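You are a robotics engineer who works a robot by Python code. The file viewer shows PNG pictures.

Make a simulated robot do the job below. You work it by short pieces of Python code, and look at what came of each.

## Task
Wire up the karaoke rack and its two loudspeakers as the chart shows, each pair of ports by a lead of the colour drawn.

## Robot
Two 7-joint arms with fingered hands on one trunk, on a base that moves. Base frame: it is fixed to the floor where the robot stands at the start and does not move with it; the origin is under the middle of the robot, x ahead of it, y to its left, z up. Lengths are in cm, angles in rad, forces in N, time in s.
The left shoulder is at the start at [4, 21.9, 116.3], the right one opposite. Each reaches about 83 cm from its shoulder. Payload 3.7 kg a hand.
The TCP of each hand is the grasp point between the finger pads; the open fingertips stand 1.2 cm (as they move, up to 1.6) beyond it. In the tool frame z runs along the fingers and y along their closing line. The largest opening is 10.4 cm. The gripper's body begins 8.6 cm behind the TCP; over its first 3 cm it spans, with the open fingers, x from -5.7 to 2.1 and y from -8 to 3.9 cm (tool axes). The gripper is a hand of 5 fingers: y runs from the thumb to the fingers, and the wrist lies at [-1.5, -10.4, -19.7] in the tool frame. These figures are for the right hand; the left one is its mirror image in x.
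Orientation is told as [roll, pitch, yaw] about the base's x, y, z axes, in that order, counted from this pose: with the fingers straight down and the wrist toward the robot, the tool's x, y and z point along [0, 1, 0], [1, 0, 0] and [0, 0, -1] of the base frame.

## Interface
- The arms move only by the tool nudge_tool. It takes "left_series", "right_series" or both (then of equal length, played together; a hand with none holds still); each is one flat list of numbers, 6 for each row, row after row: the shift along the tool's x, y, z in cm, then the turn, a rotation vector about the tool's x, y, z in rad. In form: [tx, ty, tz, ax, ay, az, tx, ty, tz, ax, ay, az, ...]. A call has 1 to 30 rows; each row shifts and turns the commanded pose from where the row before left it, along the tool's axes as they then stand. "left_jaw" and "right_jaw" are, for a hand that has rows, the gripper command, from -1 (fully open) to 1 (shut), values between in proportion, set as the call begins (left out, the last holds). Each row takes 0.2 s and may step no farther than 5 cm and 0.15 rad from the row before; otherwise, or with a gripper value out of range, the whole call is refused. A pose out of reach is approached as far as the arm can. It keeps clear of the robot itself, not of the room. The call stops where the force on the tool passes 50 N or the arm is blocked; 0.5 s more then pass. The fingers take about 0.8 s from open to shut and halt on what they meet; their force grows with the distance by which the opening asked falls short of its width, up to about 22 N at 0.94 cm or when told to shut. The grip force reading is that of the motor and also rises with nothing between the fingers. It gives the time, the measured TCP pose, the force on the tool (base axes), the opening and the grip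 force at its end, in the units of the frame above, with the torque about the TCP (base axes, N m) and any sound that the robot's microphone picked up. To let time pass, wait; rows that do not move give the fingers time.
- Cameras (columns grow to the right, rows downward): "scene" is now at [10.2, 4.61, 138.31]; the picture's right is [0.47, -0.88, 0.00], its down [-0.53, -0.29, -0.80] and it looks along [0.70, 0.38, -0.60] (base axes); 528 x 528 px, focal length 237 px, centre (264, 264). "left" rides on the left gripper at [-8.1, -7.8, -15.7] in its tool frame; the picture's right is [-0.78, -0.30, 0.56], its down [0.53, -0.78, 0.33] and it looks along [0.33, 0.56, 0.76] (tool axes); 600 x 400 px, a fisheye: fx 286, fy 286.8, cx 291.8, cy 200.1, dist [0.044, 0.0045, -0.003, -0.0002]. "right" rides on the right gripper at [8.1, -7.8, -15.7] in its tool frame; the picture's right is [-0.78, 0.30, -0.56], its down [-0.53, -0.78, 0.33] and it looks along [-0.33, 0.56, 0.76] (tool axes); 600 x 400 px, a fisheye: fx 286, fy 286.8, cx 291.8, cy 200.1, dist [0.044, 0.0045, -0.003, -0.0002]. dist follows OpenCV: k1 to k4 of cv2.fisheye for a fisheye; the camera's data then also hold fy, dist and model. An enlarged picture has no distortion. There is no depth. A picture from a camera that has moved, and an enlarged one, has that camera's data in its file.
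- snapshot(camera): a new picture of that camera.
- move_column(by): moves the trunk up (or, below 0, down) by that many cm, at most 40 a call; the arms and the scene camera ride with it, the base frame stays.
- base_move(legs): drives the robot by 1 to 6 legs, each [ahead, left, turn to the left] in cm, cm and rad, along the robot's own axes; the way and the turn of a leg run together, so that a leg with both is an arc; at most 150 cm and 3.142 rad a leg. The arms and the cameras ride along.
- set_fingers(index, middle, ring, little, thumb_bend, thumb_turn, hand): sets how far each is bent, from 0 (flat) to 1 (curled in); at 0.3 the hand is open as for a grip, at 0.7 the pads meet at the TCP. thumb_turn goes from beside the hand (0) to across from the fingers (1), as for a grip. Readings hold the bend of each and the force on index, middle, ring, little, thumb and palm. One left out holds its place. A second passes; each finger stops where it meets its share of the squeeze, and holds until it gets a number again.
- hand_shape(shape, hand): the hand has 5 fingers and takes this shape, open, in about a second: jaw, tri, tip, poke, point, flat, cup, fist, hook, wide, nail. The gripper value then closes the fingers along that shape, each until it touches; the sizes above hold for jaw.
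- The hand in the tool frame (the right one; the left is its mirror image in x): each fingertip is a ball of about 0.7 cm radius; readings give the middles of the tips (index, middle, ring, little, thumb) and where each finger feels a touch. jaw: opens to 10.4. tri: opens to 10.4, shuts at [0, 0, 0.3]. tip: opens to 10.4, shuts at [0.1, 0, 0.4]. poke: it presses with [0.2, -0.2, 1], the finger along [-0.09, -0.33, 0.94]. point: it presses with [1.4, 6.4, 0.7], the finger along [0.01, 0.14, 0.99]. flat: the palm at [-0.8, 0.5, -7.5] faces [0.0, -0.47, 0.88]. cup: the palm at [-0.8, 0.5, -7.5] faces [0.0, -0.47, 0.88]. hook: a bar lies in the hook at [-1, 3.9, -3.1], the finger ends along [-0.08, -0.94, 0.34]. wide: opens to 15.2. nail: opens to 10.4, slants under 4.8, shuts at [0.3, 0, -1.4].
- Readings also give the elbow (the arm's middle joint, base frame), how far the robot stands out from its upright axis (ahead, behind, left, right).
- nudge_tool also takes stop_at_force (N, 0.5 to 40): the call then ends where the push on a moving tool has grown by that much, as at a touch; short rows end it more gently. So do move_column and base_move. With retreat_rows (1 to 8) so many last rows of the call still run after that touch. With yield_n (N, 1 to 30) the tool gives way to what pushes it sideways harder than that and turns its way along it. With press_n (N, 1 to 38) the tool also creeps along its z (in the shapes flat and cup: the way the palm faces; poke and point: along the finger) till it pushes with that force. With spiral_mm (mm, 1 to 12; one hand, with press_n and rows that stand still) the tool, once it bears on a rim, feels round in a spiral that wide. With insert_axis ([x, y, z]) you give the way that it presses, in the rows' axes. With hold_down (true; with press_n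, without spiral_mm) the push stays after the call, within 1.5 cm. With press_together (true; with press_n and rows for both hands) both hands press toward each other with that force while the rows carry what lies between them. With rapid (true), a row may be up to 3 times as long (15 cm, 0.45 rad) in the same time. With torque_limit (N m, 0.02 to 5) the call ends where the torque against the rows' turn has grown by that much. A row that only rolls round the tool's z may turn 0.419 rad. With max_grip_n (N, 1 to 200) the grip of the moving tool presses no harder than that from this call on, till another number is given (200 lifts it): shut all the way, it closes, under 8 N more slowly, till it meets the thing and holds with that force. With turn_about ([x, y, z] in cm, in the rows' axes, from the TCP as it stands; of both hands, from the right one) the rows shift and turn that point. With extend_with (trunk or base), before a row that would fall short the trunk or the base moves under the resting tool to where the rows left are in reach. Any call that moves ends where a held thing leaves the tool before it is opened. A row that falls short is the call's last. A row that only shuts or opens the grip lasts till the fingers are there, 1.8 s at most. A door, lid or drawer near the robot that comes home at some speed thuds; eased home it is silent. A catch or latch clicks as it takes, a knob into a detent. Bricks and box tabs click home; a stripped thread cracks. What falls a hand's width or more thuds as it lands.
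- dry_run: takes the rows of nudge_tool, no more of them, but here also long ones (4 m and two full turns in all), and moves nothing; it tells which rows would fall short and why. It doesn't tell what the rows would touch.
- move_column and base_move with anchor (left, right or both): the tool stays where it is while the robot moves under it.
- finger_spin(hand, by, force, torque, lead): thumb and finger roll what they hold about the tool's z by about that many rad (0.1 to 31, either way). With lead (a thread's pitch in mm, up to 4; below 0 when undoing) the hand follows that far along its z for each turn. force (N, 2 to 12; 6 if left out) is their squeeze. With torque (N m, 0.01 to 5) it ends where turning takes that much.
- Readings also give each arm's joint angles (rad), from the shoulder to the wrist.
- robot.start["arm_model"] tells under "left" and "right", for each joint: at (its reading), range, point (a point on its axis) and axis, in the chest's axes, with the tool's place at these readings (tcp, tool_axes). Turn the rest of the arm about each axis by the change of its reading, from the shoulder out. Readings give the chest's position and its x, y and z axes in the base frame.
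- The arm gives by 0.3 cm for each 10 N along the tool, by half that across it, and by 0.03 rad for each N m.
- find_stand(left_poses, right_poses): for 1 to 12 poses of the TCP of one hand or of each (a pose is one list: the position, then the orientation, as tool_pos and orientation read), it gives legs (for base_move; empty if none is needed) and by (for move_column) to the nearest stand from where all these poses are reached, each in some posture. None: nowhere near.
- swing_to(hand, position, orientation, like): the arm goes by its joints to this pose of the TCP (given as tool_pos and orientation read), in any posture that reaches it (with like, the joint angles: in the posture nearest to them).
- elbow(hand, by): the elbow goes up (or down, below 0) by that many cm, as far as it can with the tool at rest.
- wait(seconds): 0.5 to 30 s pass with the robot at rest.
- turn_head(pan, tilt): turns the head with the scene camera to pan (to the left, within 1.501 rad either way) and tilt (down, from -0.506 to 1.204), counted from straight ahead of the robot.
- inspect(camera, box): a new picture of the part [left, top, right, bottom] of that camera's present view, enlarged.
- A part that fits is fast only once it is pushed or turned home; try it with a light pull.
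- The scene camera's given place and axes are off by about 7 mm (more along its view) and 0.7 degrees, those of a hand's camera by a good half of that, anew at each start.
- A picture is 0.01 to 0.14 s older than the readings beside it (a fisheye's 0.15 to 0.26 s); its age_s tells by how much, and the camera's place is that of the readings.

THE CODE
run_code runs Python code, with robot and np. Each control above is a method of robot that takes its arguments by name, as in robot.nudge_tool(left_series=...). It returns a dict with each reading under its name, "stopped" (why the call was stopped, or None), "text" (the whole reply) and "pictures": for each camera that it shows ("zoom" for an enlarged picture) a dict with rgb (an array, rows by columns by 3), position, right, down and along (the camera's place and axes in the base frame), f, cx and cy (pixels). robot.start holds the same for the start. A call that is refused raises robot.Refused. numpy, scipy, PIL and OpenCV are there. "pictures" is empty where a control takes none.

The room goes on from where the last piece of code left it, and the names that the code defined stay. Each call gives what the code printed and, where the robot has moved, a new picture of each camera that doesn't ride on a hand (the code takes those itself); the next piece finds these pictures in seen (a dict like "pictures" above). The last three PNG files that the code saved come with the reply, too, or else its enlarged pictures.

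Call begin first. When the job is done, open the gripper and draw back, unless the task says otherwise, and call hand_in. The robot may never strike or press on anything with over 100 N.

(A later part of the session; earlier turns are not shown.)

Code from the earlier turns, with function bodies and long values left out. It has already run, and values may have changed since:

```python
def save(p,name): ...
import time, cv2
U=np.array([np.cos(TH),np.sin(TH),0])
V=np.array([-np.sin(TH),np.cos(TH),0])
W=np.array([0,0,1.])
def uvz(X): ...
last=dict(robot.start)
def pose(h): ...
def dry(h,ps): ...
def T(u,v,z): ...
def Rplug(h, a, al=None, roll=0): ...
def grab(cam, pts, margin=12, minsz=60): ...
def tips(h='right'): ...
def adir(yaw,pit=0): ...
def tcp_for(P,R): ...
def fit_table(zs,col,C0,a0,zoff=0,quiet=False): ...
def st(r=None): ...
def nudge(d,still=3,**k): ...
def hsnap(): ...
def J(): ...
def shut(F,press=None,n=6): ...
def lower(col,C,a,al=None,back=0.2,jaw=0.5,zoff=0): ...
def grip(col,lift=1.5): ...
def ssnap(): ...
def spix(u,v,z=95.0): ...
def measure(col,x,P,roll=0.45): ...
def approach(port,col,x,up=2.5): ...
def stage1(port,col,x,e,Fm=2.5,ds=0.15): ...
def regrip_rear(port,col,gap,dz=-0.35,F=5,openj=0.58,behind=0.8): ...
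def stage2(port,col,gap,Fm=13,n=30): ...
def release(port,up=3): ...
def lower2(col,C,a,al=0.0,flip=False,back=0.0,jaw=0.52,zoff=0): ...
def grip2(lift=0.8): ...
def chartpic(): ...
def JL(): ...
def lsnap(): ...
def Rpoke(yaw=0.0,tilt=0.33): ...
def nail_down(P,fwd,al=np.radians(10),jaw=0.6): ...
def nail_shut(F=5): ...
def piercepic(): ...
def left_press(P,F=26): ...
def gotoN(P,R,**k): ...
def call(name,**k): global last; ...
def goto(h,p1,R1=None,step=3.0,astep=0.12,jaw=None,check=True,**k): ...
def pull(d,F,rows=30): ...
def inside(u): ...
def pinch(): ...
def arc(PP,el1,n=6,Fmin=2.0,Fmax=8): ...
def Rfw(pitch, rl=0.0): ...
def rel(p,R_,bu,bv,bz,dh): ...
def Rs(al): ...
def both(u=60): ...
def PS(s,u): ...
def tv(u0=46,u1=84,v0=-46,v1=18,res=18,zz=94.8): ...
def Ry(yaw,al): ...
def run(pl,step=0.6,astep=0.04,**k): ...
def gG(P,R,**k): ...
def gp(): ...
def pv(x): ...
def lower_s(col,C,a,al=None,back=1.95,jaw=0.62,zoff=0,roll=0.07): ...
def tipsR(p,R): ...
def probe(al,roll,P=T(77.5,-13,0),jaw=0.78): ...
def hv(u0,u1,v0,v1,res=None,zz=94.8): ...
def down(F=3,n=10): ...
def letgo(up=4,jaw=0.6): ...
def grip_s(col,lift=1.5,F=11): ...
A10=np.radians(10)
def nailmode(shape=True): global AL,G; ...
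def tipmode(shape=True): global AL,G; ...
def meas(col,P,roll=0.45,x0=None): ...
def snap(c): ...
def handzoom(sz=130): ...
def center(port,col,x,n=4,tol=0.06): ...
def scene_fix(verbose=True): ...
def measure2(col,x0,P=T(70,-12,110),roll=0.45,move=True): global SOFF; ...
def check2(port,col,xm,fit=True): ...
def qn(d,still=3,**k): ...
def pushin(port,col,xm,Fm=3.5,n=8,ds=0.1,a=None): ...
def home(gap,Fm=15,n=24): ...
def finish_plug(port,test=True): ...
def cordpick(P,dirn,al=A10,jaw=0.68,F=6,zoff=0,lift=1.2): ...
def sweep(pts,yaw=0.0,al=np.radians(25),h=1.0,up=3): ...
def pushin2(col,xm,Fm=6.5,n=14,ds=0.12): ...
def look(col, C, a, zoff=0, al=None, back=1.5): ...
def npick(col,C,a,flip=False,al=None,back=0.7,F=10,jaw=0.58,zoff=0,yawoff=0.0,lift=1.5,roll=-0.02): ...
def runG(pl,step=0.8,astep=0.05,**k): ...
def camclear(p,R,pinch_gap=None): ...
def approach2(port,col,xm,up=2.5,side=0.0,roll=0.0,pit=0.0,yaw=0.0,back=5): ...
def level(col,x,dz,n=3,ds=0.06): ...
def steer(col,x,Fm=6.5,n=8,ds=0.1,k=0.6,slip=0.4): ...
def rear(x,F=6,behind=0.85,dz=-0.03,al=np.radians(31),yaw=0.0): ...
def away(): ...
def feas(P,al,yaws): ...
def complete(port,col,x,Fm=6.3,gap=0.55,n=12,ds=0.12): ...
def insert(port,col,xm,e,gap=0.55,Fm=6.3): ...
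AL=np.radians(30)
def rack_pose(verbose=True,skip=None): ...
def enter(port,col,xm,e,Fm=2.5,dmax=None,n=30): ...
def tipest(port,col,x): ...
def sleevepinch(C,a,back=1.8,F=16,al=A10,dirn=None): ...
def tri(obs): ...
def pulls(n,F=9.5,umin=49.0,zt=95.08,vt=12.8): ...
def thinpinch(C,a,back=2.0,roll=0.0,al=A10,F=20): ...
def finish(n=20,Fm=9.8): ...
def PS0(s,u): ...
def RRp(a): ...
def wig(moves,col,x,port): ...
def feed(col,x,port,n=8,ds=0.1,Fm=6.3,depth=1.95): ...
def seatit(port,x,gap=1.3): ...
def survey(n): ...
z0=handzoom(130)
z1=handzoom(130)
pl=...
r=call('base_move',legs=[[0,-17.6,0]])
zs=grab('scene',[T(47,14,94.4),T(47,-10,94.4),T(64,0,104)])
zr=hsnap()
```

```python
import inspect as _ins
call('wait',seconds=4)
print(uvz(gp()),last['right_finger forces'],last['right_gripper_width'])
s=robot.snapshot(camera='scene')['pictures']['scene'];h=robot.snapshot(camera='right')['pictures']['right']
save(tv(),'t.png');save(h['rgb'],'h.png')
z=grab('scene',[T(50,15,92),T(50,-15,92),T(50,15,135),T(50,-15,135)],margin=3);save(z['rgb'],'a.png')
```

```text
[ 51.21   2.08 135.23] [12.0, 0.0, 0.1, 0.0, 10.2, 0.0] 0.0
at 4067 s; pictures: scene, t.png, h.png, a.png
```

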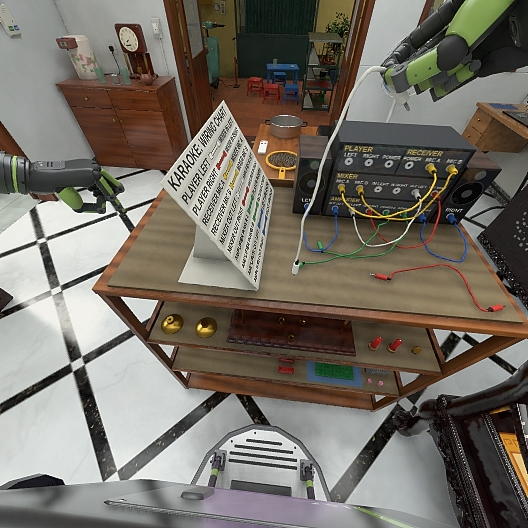

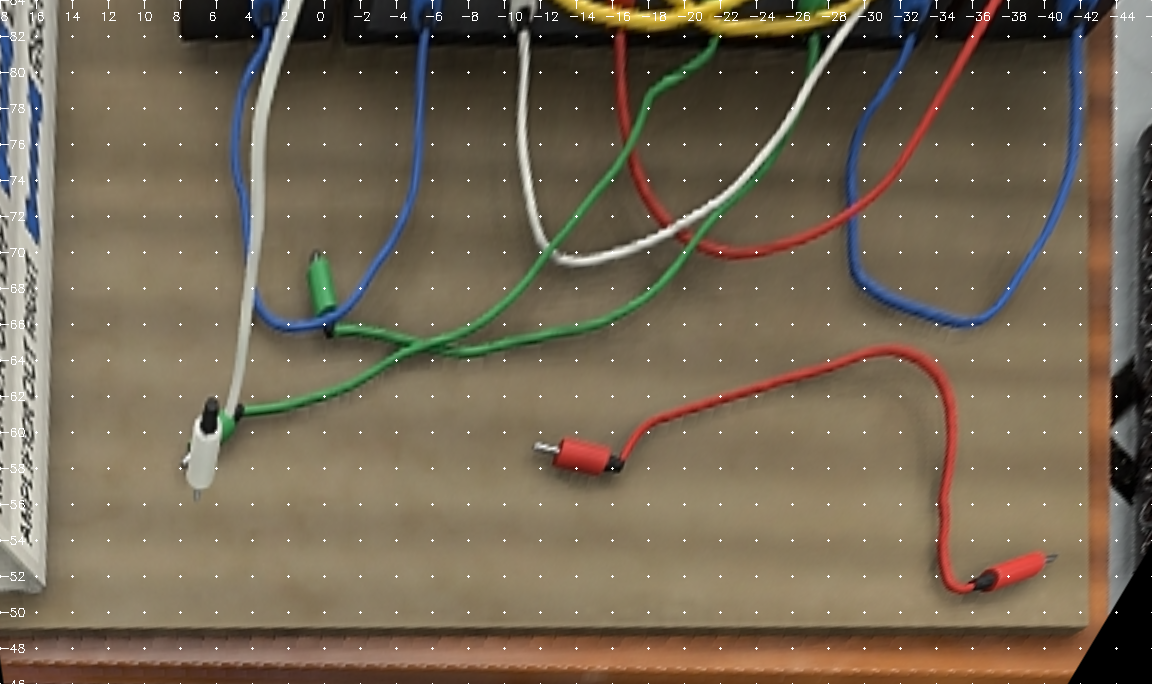

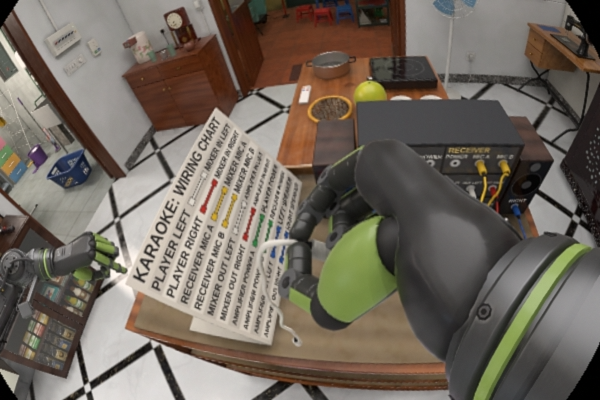

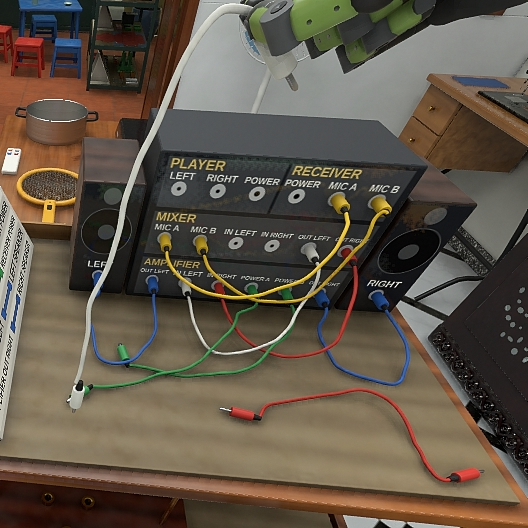

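```python
R=Ry(1.4,0.85)
r=runG([(T(55,-1,133.5),R)],step=0.4)
call('wait',seconds=6)
zs=grab('scene',[T(50,12,95),T(50,-6,95),T(60,12,106),T(60,-6,106)],margin=2)
zh=grab('right',[T(50,12,95),T(50,-6,95),T(60,12,106),T(60,-6,106)],margin=2)
print(zs['rgb'].shape,zh['rgb'].shape)
save(zs['rgb'],'a.png');save(zh['rgb'],'b.png')
```

```text
[ 55.01  -1.04 133.51] [-0.41 -0.41 -0.3 ] 12.1 []
(528, 528, 3) (600, 600, 3)
at 4080 s; pictures: scene, a.png, b.png
```

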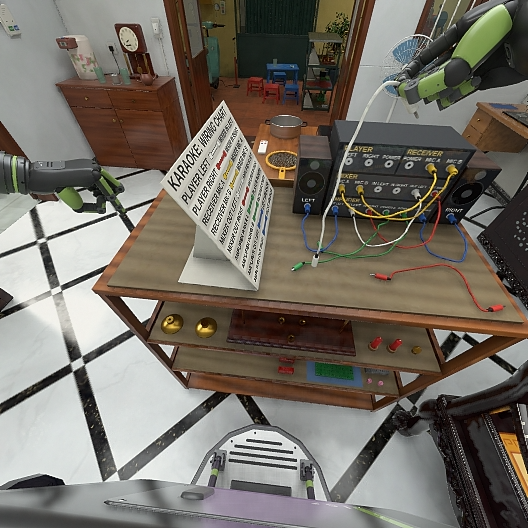

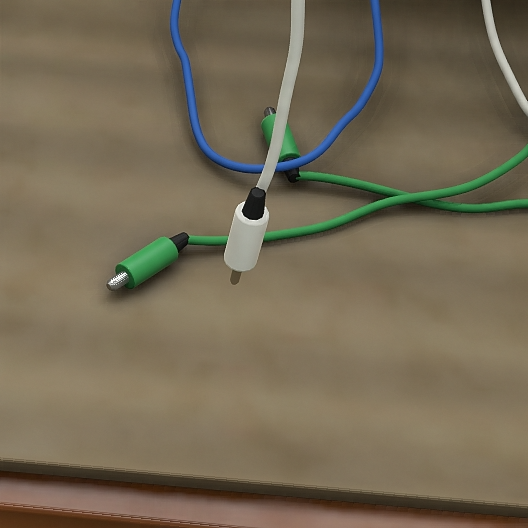

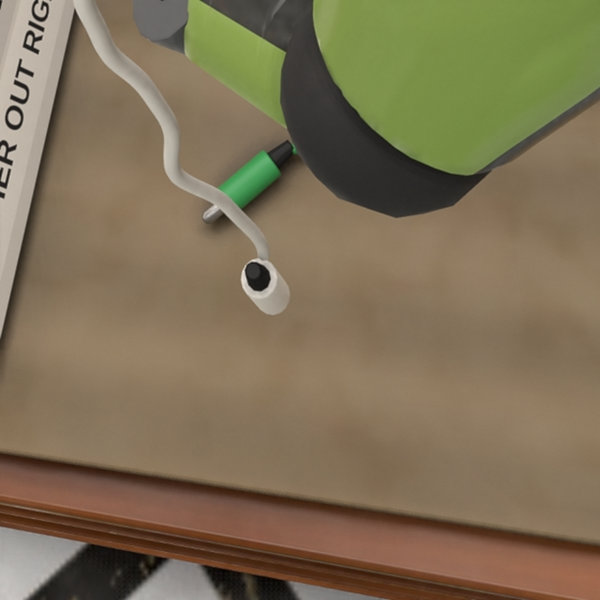

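```python
print(uvz(tri([(zs,(246,235)),(zh,(268,292))])))
```

```text
[ 54.17   3.56 102.94]
at 4080 s; pictures: none, as the robot has not moved
```

```python
R=Ry(1.4,0.85)
r=runG([(T(56,-1,128.3),R)],step=0.3);call('wait',seconds=2)
z1=grab('scene',[T(50,12,95),T(50,-10,95),T(62,12,104),T(62,-10,104)],margin=2)
r=runG([(T(56,-4,126.5),R),(T(56,-8,123),Ry(1.4,0.8))],step=0.3);call('wait',seconds=1)
z2=grab('scene',[T(50,12,95),T(50,-10,95),T(62,12,104),T(62,-10,104)],margin=2)
save(np.hstack([z1['rgb'],z2['rgb']]),'a.png')
```

```text
[ 55.88  -0.91 128.19] [-0.05  0.63 -0.9 ] 11.9 []
[ 56.17  -4.16 126.3 ] [ 0.85 -0.32  0.2 ] 11.8 []
[ 55.94  -7.81 123.05] [-1.11  0.49  0.2 ] 11.8 []
at 4096 s; pictures: scene, a.png
```

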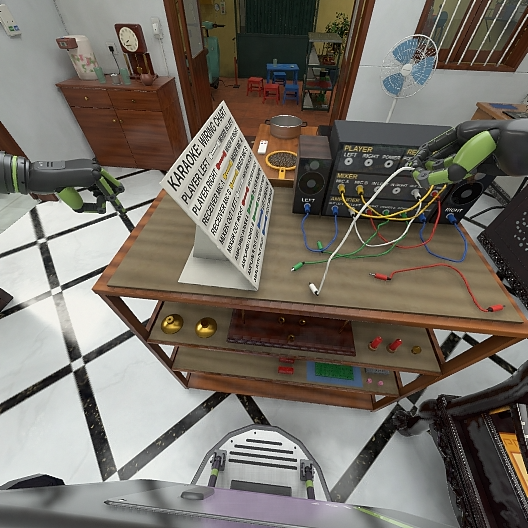

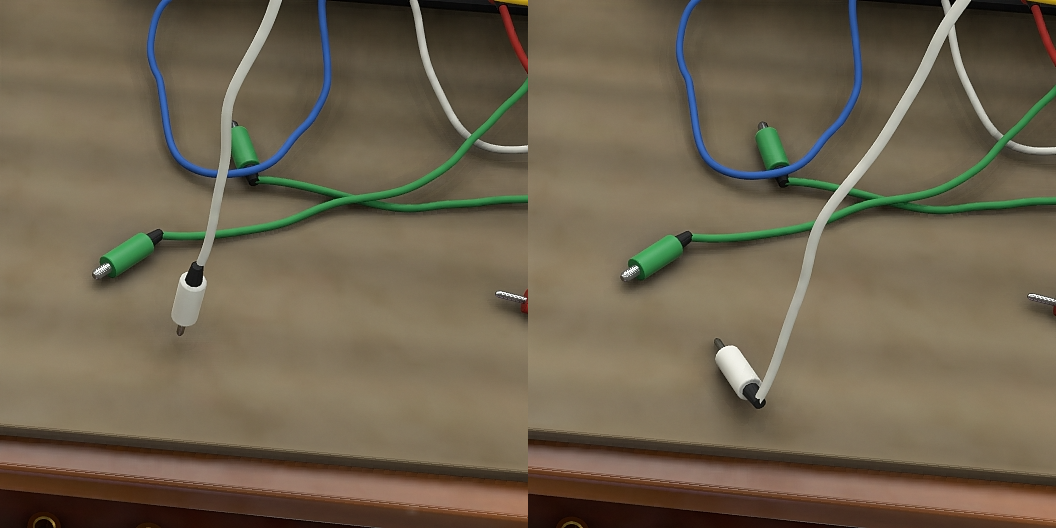

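```python
ims=[]
for P,R in [(T(58,-13,120),Ry(1.4,0.8)),(T(58,-18,115),Ry(1.4,0.7))]:
    r=runG([(P,R)],step=0.3);call('wait',seconds=0.5)
    ims.append(grab('scene',[T(48,10,95),T(48,-20,95),T(62,10,104),T(62,-20,104)],margin=2)['rgb'])
save(np.hstack(ims),'a.png')
```

```text
[ 57.86 -13.27 119.99] [ 1.09 -0.17  0.9 ] 11.8 []
[ 58.16 -17.71 115.01] [-0.51  0.44 -0.1 ] 11.7 []
at 4107 s; pictures: scene, a.png
```

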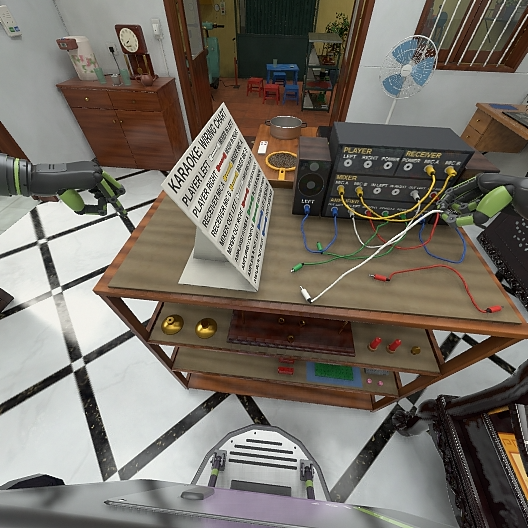

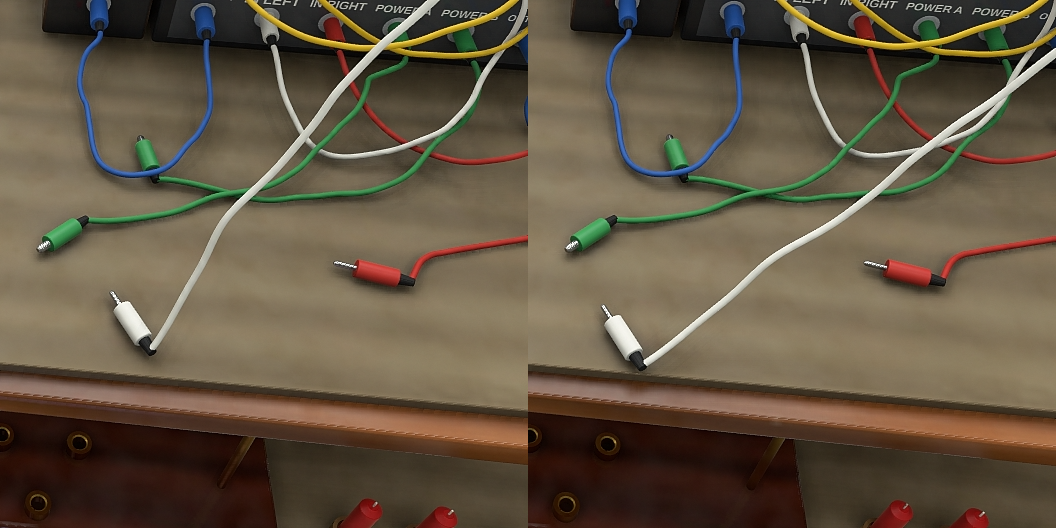

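```python
ims=[]
for P,R in [(T(63,-22.5,115),Ry(1.6,0.7)),(T(63,-27,108),Ry(1.7,0.55))]:
    r=runG([(P,R)],step=0.3);call('wait',seconds=0.5)
    ims.append(grab('scene',[T(48,8,95),T(48,-34,95),T(62,8,104),T(62,-34,104)],margin=2)['rgb'])
save(np.hstack(ims),'a.png');save(tv(),'t.png')
```

```text
[ 62.94 -22.72 114.97] [ 0.02 -0.32 -1.  ] 11.3 []
[ 62.83 -26.66 108.19] [ 0.02 -0.32 -0.6 ] 11.3 []
at 4119 s; pictures: scene, a.png, t.png
```

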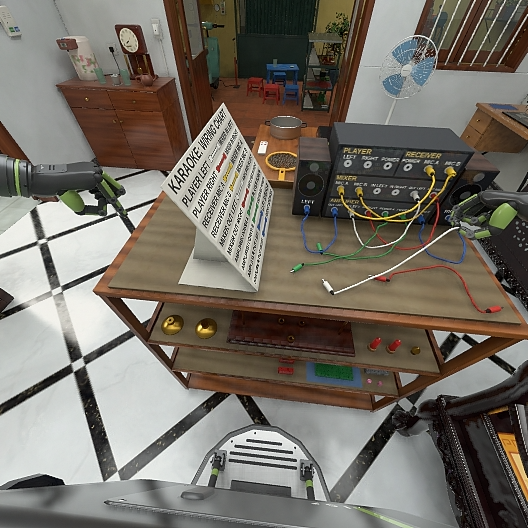

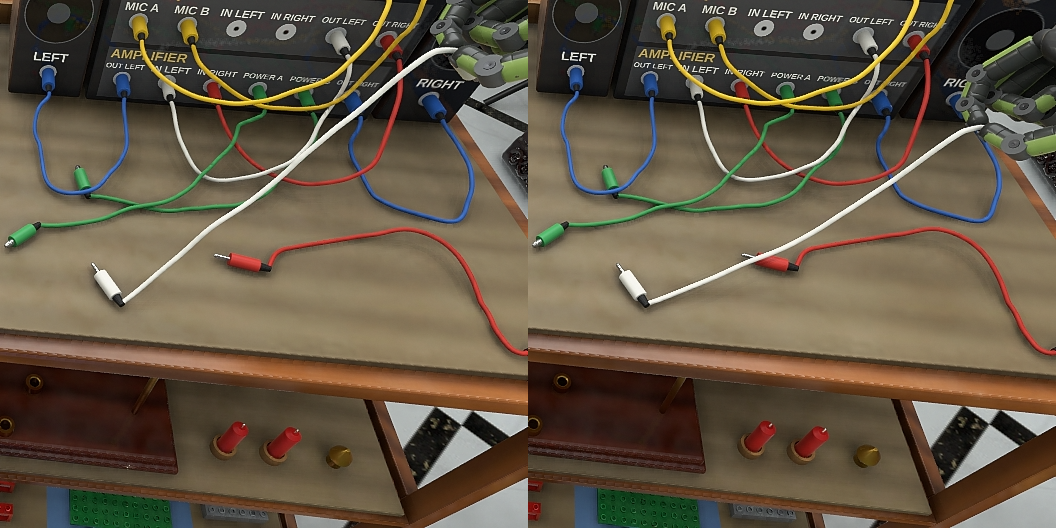

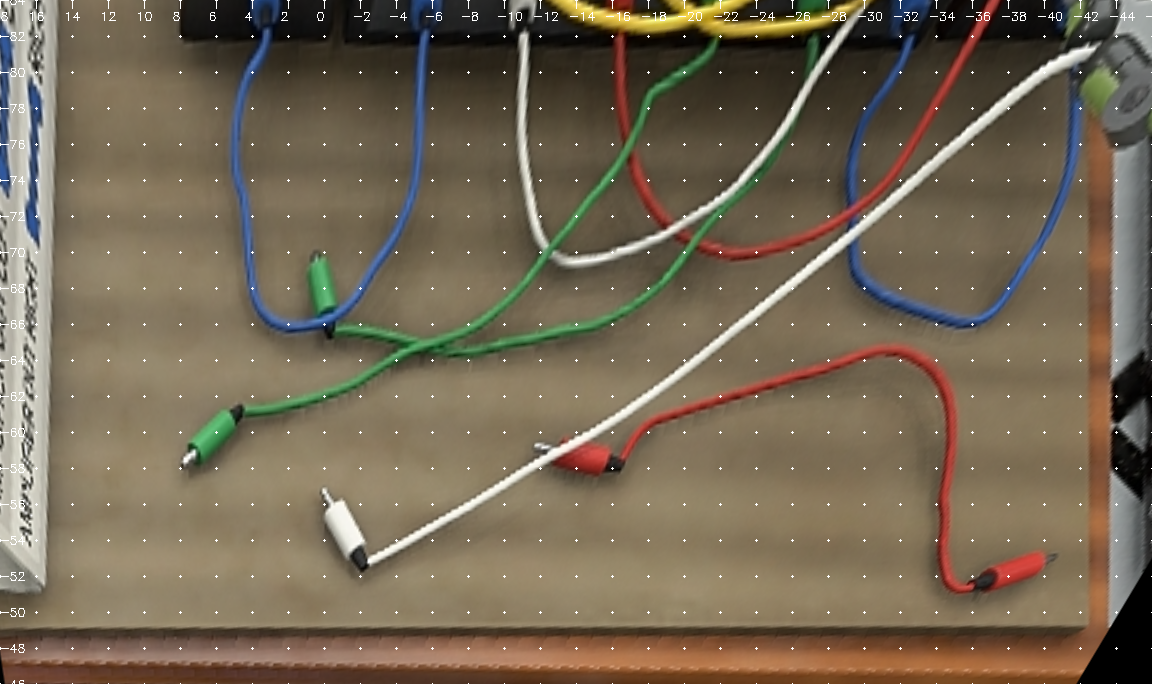

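```python
r=runG([(T(57,-30,102),Ry(1.75,0.4)),(T(56.5,-29.5,98),Ry(1.75,A10)),(T(56.5,-28.6,96.6),Ry(1.75,A10))],step=0.3);call('wait',seconds=0.5)
z=grab('scene',[T(50,-20,95),T(50,-38,95),T(62,-20,104),T(62,-38,104)],margin=2)
save(np.hstack([z['rgb'],cv2.resize(handzoom(160)['rgb'],(528,528))]),'a.png');save(tv(),'t.png')
```

```text
right hand would fall short: row 1, 2, 3 (row 1: joint 7 at its end (1 is at the shoulder); short by 8.8 cm and 0.157 rad; another posture of the arm reaches the last pose; with extend_with the robot looks for a place from which the rows are in reach)
right fingertips at the last pose, as now bent (base frame): [[62.5, -12.8, 96.8], [62.8, -14.9, 101.0], [63.4, -16.6, 101.3], [63.7, -17.8, 101.7], [61.4, -13.7, 97.0]]
Traceback (most recent call last):
  File "code339", line 1, in <module>
    r=runG([(T(57,-30,102),Ry(1.75,0.4)),(T(56.5,-29.5,98),Ry(1.75,A10)),(T(56.5,-28.6,96.6),Ry(1.75,A10))],step=0.3);call('wait',seconds=0.5)
  File "code176", line 3, in runG
    if not d['text'].startswith('every'): print(d['text'][:600]);raise RuntimeError('dry')
                                                                 ^^^^^^^^^^^^^^^^^^^^^^^^^
RuntimeError: dry
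at 4119 s; pictures: scene
```

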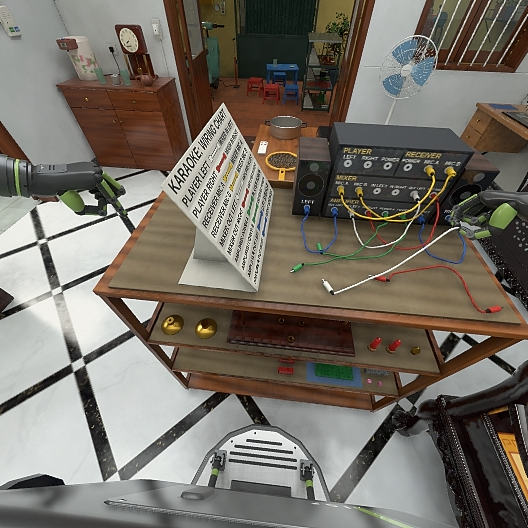

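```python
print(np.degrees(A10),np.degrees(AL));J()
for yw in (1.0,1.2,1.4,1.55):
    for al in (A10,0.35,0.5):
        pl=[(T(57,-30,102),Ry(yw,max(al,0.45))),(T(56.5,-29.5,98),Ry(yw,al)),(T(56.5,-28.6,95.3),Ry(yw,al))]
        print(yw,round(al,2),dry('right',[(tcp_for(P,R),R) for P,R in pl])['text'][:110])
```

```text
10.0 29.999999999999996
q [0.859, 1.021, -0.401, 1.353, -1.539, 1.323, -3.014] elbow [ 26.45 -38.05 112.29]
1.0 0.17 every row is in reach
right fingertips at the last pose, as now bent (base frame): [[62.6, -13.3, 95.5], [61.4
1.0 0.35 every row is in reach
right fingertips at the last pose, as now bent (base frame): [[62.6, -13.4, 95.5], [61.2
1.0 0.5 every row is in reach
right fingertips at the last pose, as now bent (base frame): [[62.6, -13.4, 95.6], [61.0
1.2 0.17 every row is in reach
right fingertips at the last pose, as now bent (base frame): [[62.6, -13.2, 95.5], [61.8
1.2 0.35 every row is in reach
right fingertips at the last pose, as now bent (base frame): [[62.6, -13.2, 95.6], [61.7
1.2 0.5 every row is in reach
right fingertips at the last pose, as now bent (base frame): [[62.6, -13.2, 95.6], [61.6
1.4 0.17 every row is in reach
right fingertips at the last pose, as now bent (base frame): [[62.6, -13.1, 95.5], [62.2
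1.4 0.35 every row is in reach
right fingertips at the last pose, as now bent (base frame): [[62.6, -13.1, 95.5], [62.3
1.4 0.5 every row is in reach
right fingertips at the last pose, as now bent (base frame): [[62.6, -13.1, 95.6], [62.3
1.55 0.17 every row is in reach
right fingertips at the last pose, as now bent (base frame): [[62.6, -13.0, 95.5], [62.5
1.55 0.35 every row is in reach
right fingertips at the last pose, as now bent (base frame): [[62.6, -13.0, 95.5], [62.6
1.55 0.5 every row is in reach
right fingertips at the last pose, as now bent (base frame): [[62.6, -13.0, 95.6], [62.8
at 4119 s; pictures: scene
```

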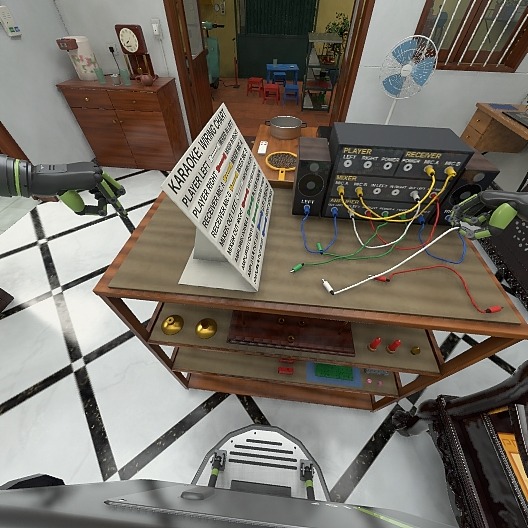

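```python
r=runG([(T(57,-30,103),Ry(1.5,0.45)),(T(56.5,-29.5,99),Ry(1.5,A10)),(T(56.5,-28.6,97.2),Ry(1.5,A10))],step=0.3);call('wait',seconds=0.5)
z=grab('scene',[T(50,-20,95),T(50,-38,95),T(62,-20,104),T(62,-38,104)],margin=2)
save(np.hstack([z['rgb'],cv2.resize(handzoom(160)['rgb'],(528,528))]),'a.png');save(tv(),'t.png')
```

```text
[ 56.88 -30.16 103.12] [-0.46  0.22 -0.1 ] 11.0 []
[ 56.47 -29.66  98.97] [-0.1   0.44  0.1 ] 11.1 []
[ 56.51 -28.4   97.16] [-0.8   0.51 -0.3 ] 11.0 []
at 4131 s; pictures: scene, a.png, t.png
```

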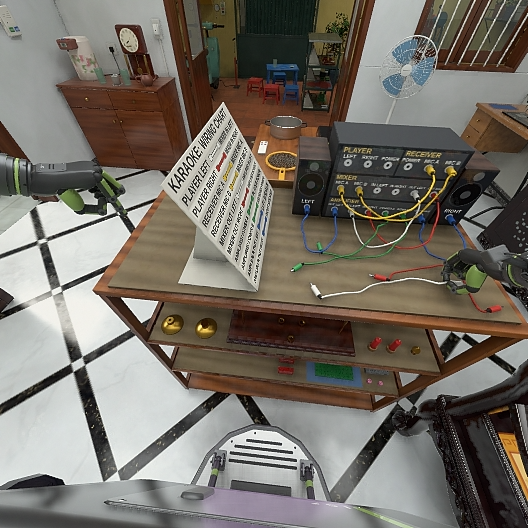

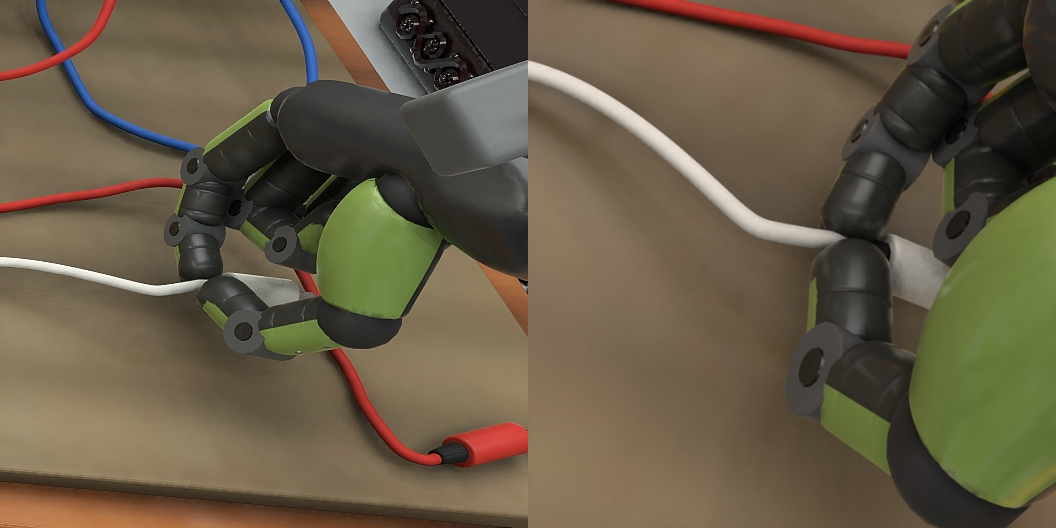

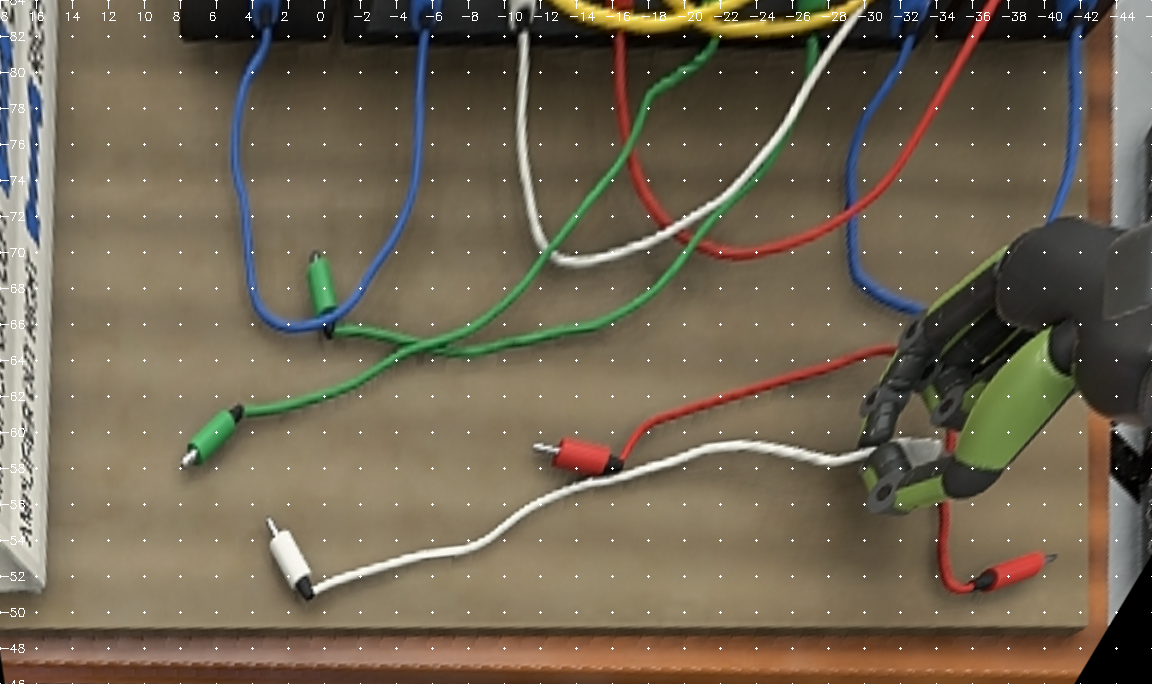

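```python
letgo(up=6)
gG(T(56,-12,110),Ry(0.8,0.5));call('wait',seconds=0.5)
save(tv(),'t.png');save(hv(48,60,-6,8),'h.png')
```

```text
at 4139 s; pictures: scene, t.png, h.png
```

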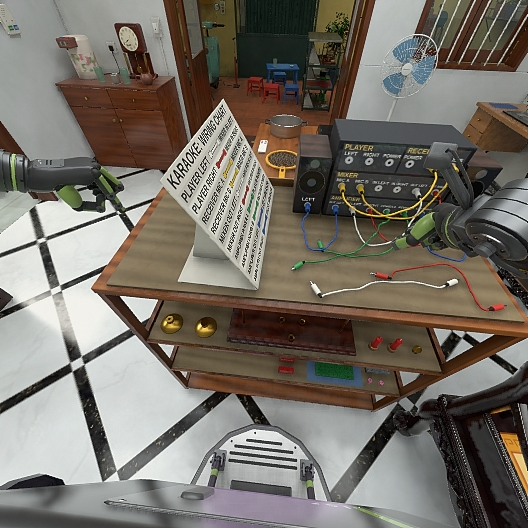

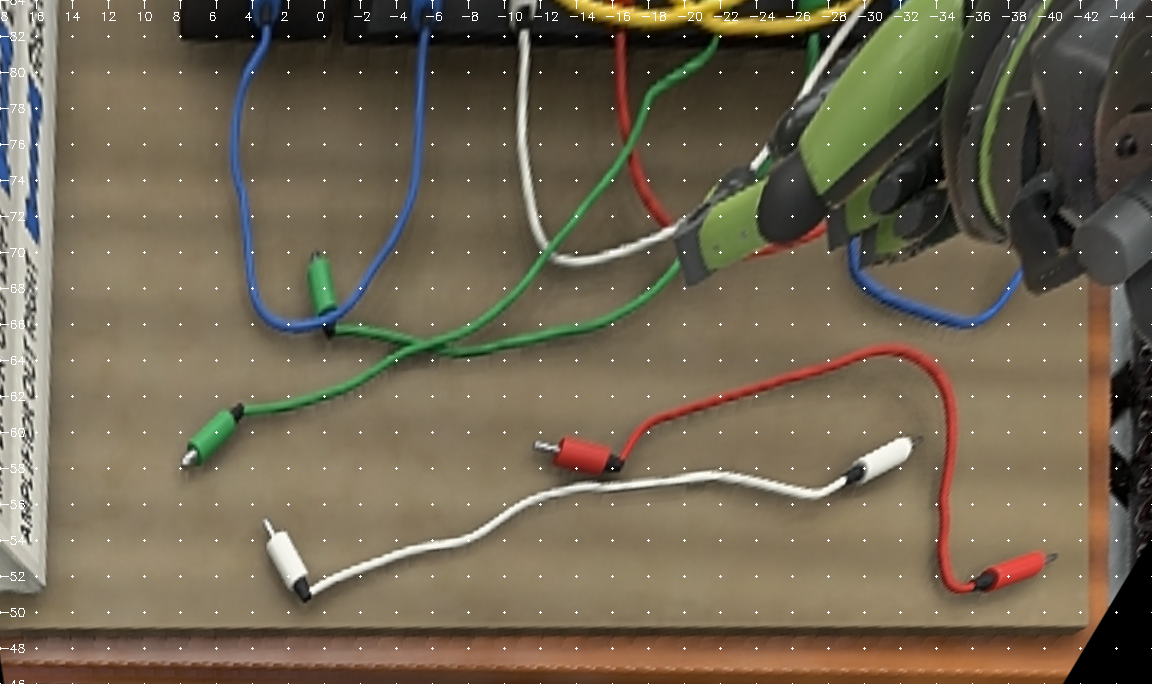

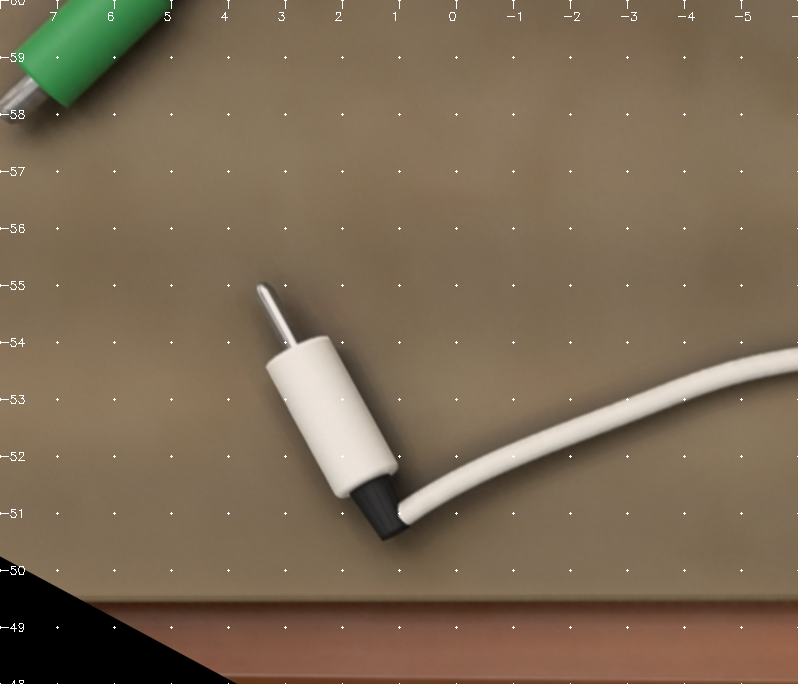

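```python
col=COL='white'
P=T(52.7,2.2,95);C,a,_=fit_table([grab('right',[P],minsz=130)],col,P,adir(0.48));print(uvz(C),a@U,a@V)
im=npick(col,C,a,back=0.7,jaw=0.55);save(im,'a.png')
```

```text
white C [52.7   2.13 95.  ] yaw 0.497 medres 0.015
[52.7   2.13 95.  ] 0.8788448303042384 0.4771077071768117
white C [52.79  1.97 95.  ] yaw 0.484 medres 0.018
white C [52.75  2.15 95.  ] yaw 0.492 medres 0.01
down [95.29 95.23] [0.0, 0.0, 0.0, 0.0, 4.2, 0.0]
tcp [52.5   1.79 93.88] F [-0.28  0.47  4.05] w 0.64 ff 4.7 7.8 tips [0.42, 0.85, -1.34] [0.28, -1.35, -1.51] []
tcp [52.51  1.81 93.88] F [-0.04  0.25  4.03] w 0.58 ff 9.4 12.0 tips [0.43, 0.8, -1.3] [0.28, -1.35, -1.51] []
[[0.31, 0.33, -1.29], None, None, None, [0.12, -0.96, -1.23]]
tcp [52.69  1.79 95.  ] F [-0.38  0.61  0.11] w 0.51 ff 4.1 4.5 tips [0.44, 0.86, -1.31] [0.28, -1.35, -1.51] []
[[0.34, 0.42, -1.13], None, None, None, [0.25, -0.75, -1.23]]
at 4156 s; pictures: scene, a.png
```

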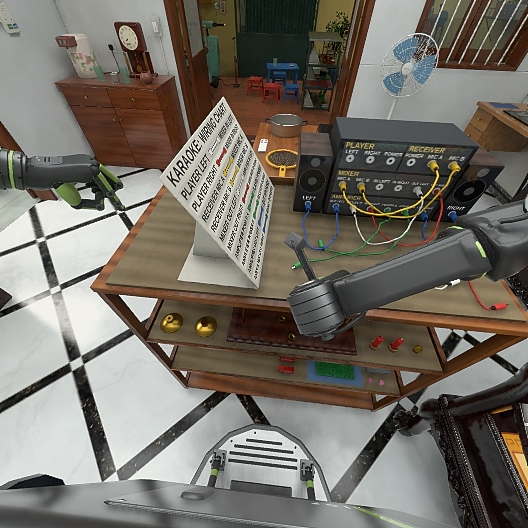

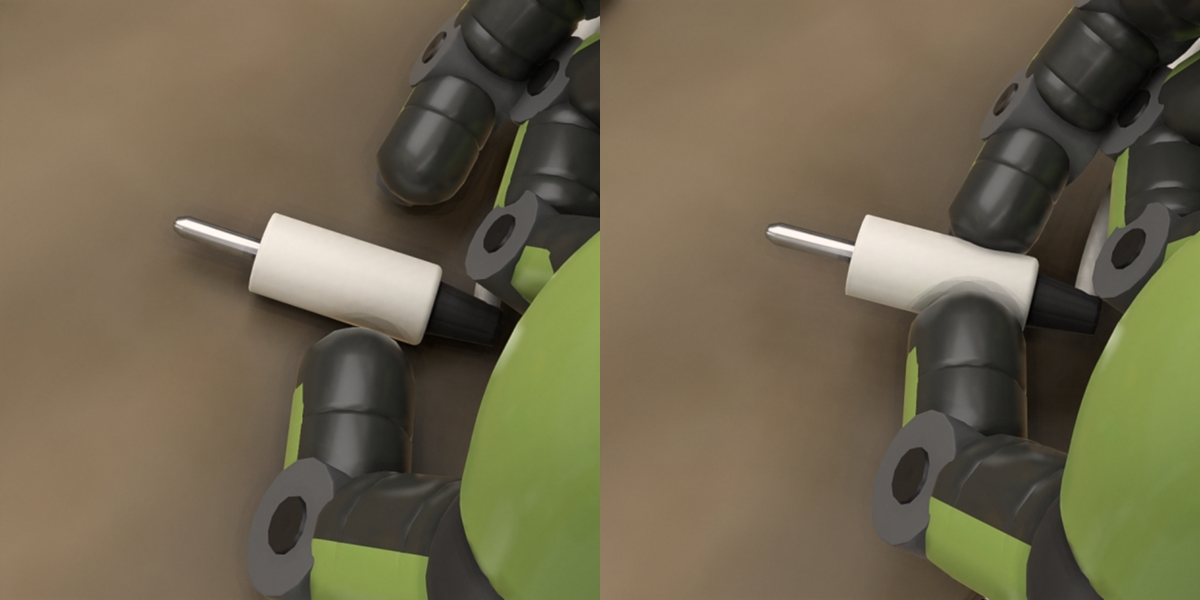

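```python
r=shut(12,n=4);st(r)
R=Rplug('right',adir(0.3))
r=runG([(T(53.5,0,102),Rplug('right',adir(0.45))),(T(56,-8,109),R)],step=0.6)
r=call('base_move',legs=[[9.3,0,0]]);print(r['text'][:300]);print(uvz(gp()));st()
save(tv(),'t.png')
```

```text
tcp [52.7   1.79 95.  ] F [ 0.18  0.2  -0.04] w 0.52 ff 4.3 4.6 tips [0.44, 0.86, -1.31] [0.28, -1.35, -1.51] []
[ 53.29  -0.05 102.09] [-0.46 -0.19 -0.1 ] 4.3 []
[ 56.1   -7.88 108.78] [-0.19  0.05  0.8 ] 4.5 []
time_s: 4165.5
left_tool_pos: [53.78, 60.57, 110.01]
left_orientation: [0.0, -0.448, -0.708]
left_wrist_force: [-0.2, -0.6, 0.3]
left_torque: [-0.01, 0.01, -0.02]
left_gripper_width: 0.0
left_finger_force: 0.0
left_shape: poke
left_bend: [0.71, 0.93, 0.95, 0.96, 1.0, 1.0]
left_finger forces: [0.0, 0
[ 65.49  -7.9  108.77]
tcp [ 65.9   -8.08 107.47] F [ 0.05 -0.22 -0.4 ] w 0.52 ff 4.4 4.6 tips [0.44, 0.86, -1.31] [0.4, -1.3, -1.51] []
at 4166 s; pictures: scene, t.png
```

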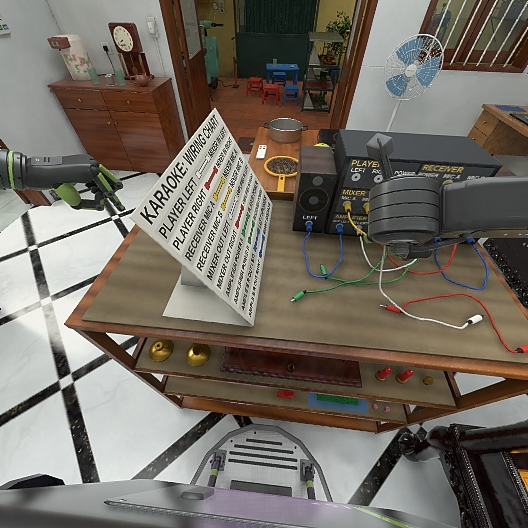

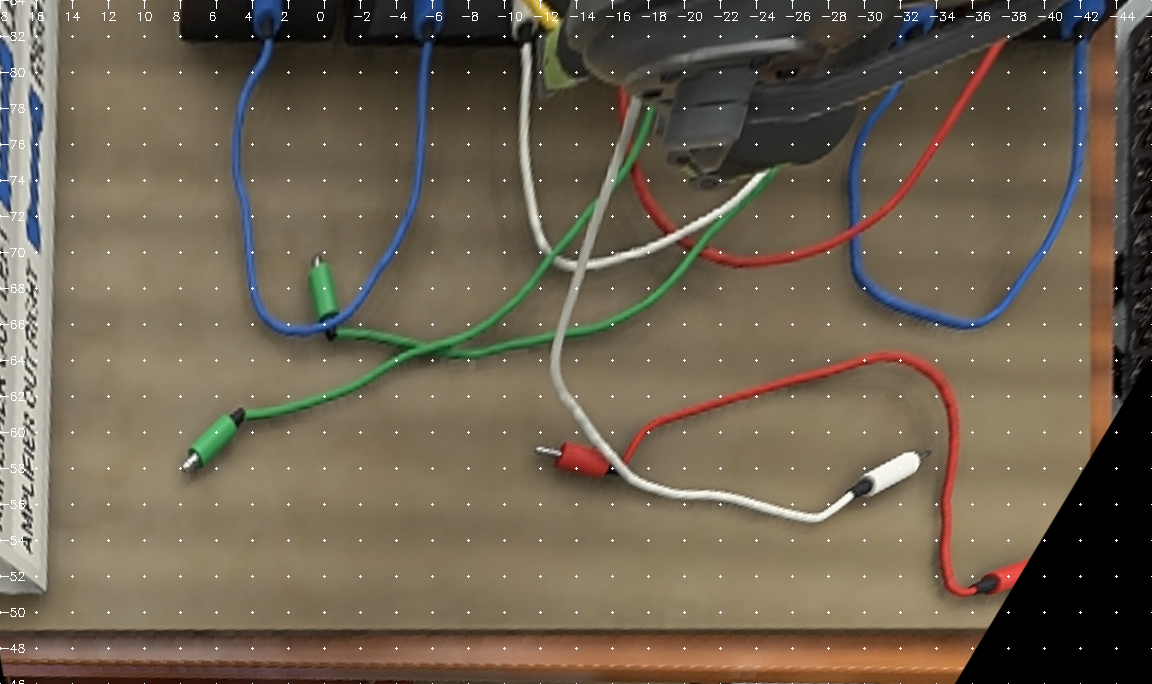

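```python
r=shut(14,n=5);st(r);print(r.get('right_touch'))
save(handzoom(130)['rgb'],'a.png')
```

```text
tcp [ 65.61  -8.11 107.5 ] F [ 0.   -0.03 -0.1 ] w 0.52 ff 5.2 5.5 tips [0.44, 0.86, -1.31] [0.38, -1.35, -1.52] []
[[0.31, 0.4, -1.17], None, None, None, [0.26, -0.78, -1.25]]
at 4167 s; pictures: scene, a.png
```

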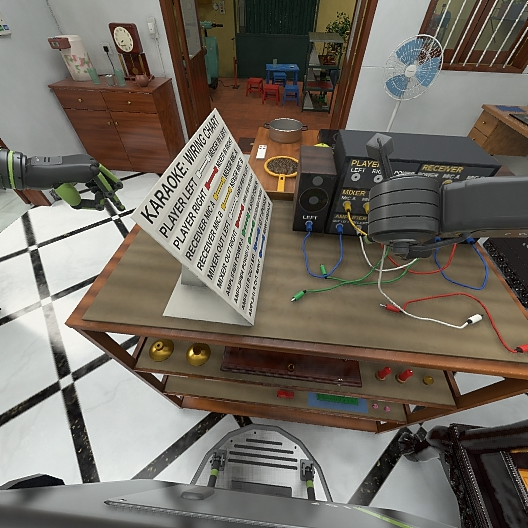

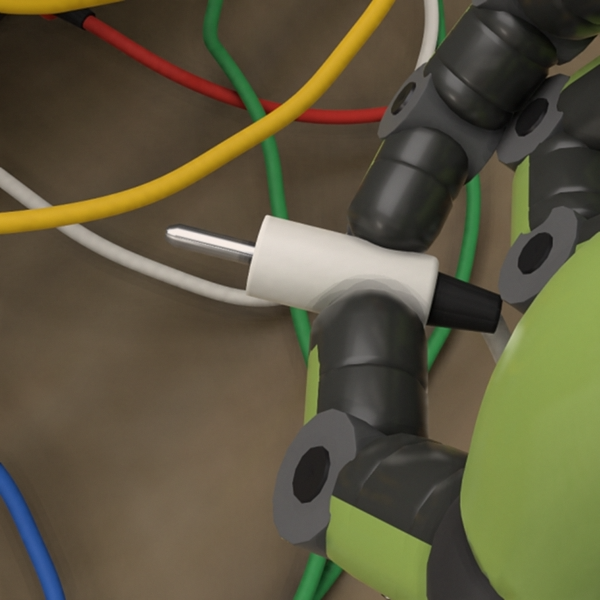

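```python
r=shut(20,n=6);st(r);print(r.get('right_touch'))
gG(T(66,-12,113),Rplug('right',adir(0.1)),step=0.8)
x,im=measure2(col,np.array([0.7,0,-0.2,0,0]),P=T(70,-14,113));xm=x.copy();print(x)
save(im,'a.png')
zs=grab('scene',[T(68,0,95),T(68,-32,95),T(81,0,117),T(81,-32,117)],margin=1);zh=grab('right',[T(66,-4,98),T(66,-26,98),T(81,-4,110),T(81,-26,110)],margin=1)
save(np.hstack([cv2.resize(zs['rgb'],(600,600)),zh['rgb']]),'b.png')
```

```text
tcp [ 65.61  -8.11 107.5 ] F [ 0.12  0.18 -0.01] w 0.43 ff 7.9 8.1 tips [0.44, 0.86, -1.31] [0.42, -1.25, -1.48] []
[[0.38, 0.32, -1.11], None, None, None, [0.41, -0.74, -1.25]]
tcp [ 69.92 -13.57 111.69] F [ 0.03  0.03 -0.16] w 0.43 ff 8.1 7.8 tips [0.44, 0.86, -1.31] [0.42, -1.25, -1.48] []
rings ['PL_L', 'PL_R', 'PL_P', 'RC_P'] shift [-0.53 -0.06 -0.04] rot [-0.0002, 0.0002, -0.0002] res 0.003
scene rings 5 shift [-0.2   0.09  0.01] rot [-0.0022, 0.0028, -0.0018] res 0.006
in hand [0.709, 0.178, -0.123, 0.012, 0.023, 0.0, -0.0]
in hand [0.706, 0.19, -0.101, 0.005, 0.012, -0.0, -0.0, 0.685, 0.13]
in hand [0.765, 0.011, -0.444, 0.129, 0.238, -0.0, -0.0, 0.009, 0.003]
[ 0.77  0.01 -0.44  0.13  0.24]
at 4174 s; pictures: scene, a.png, b.png
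```

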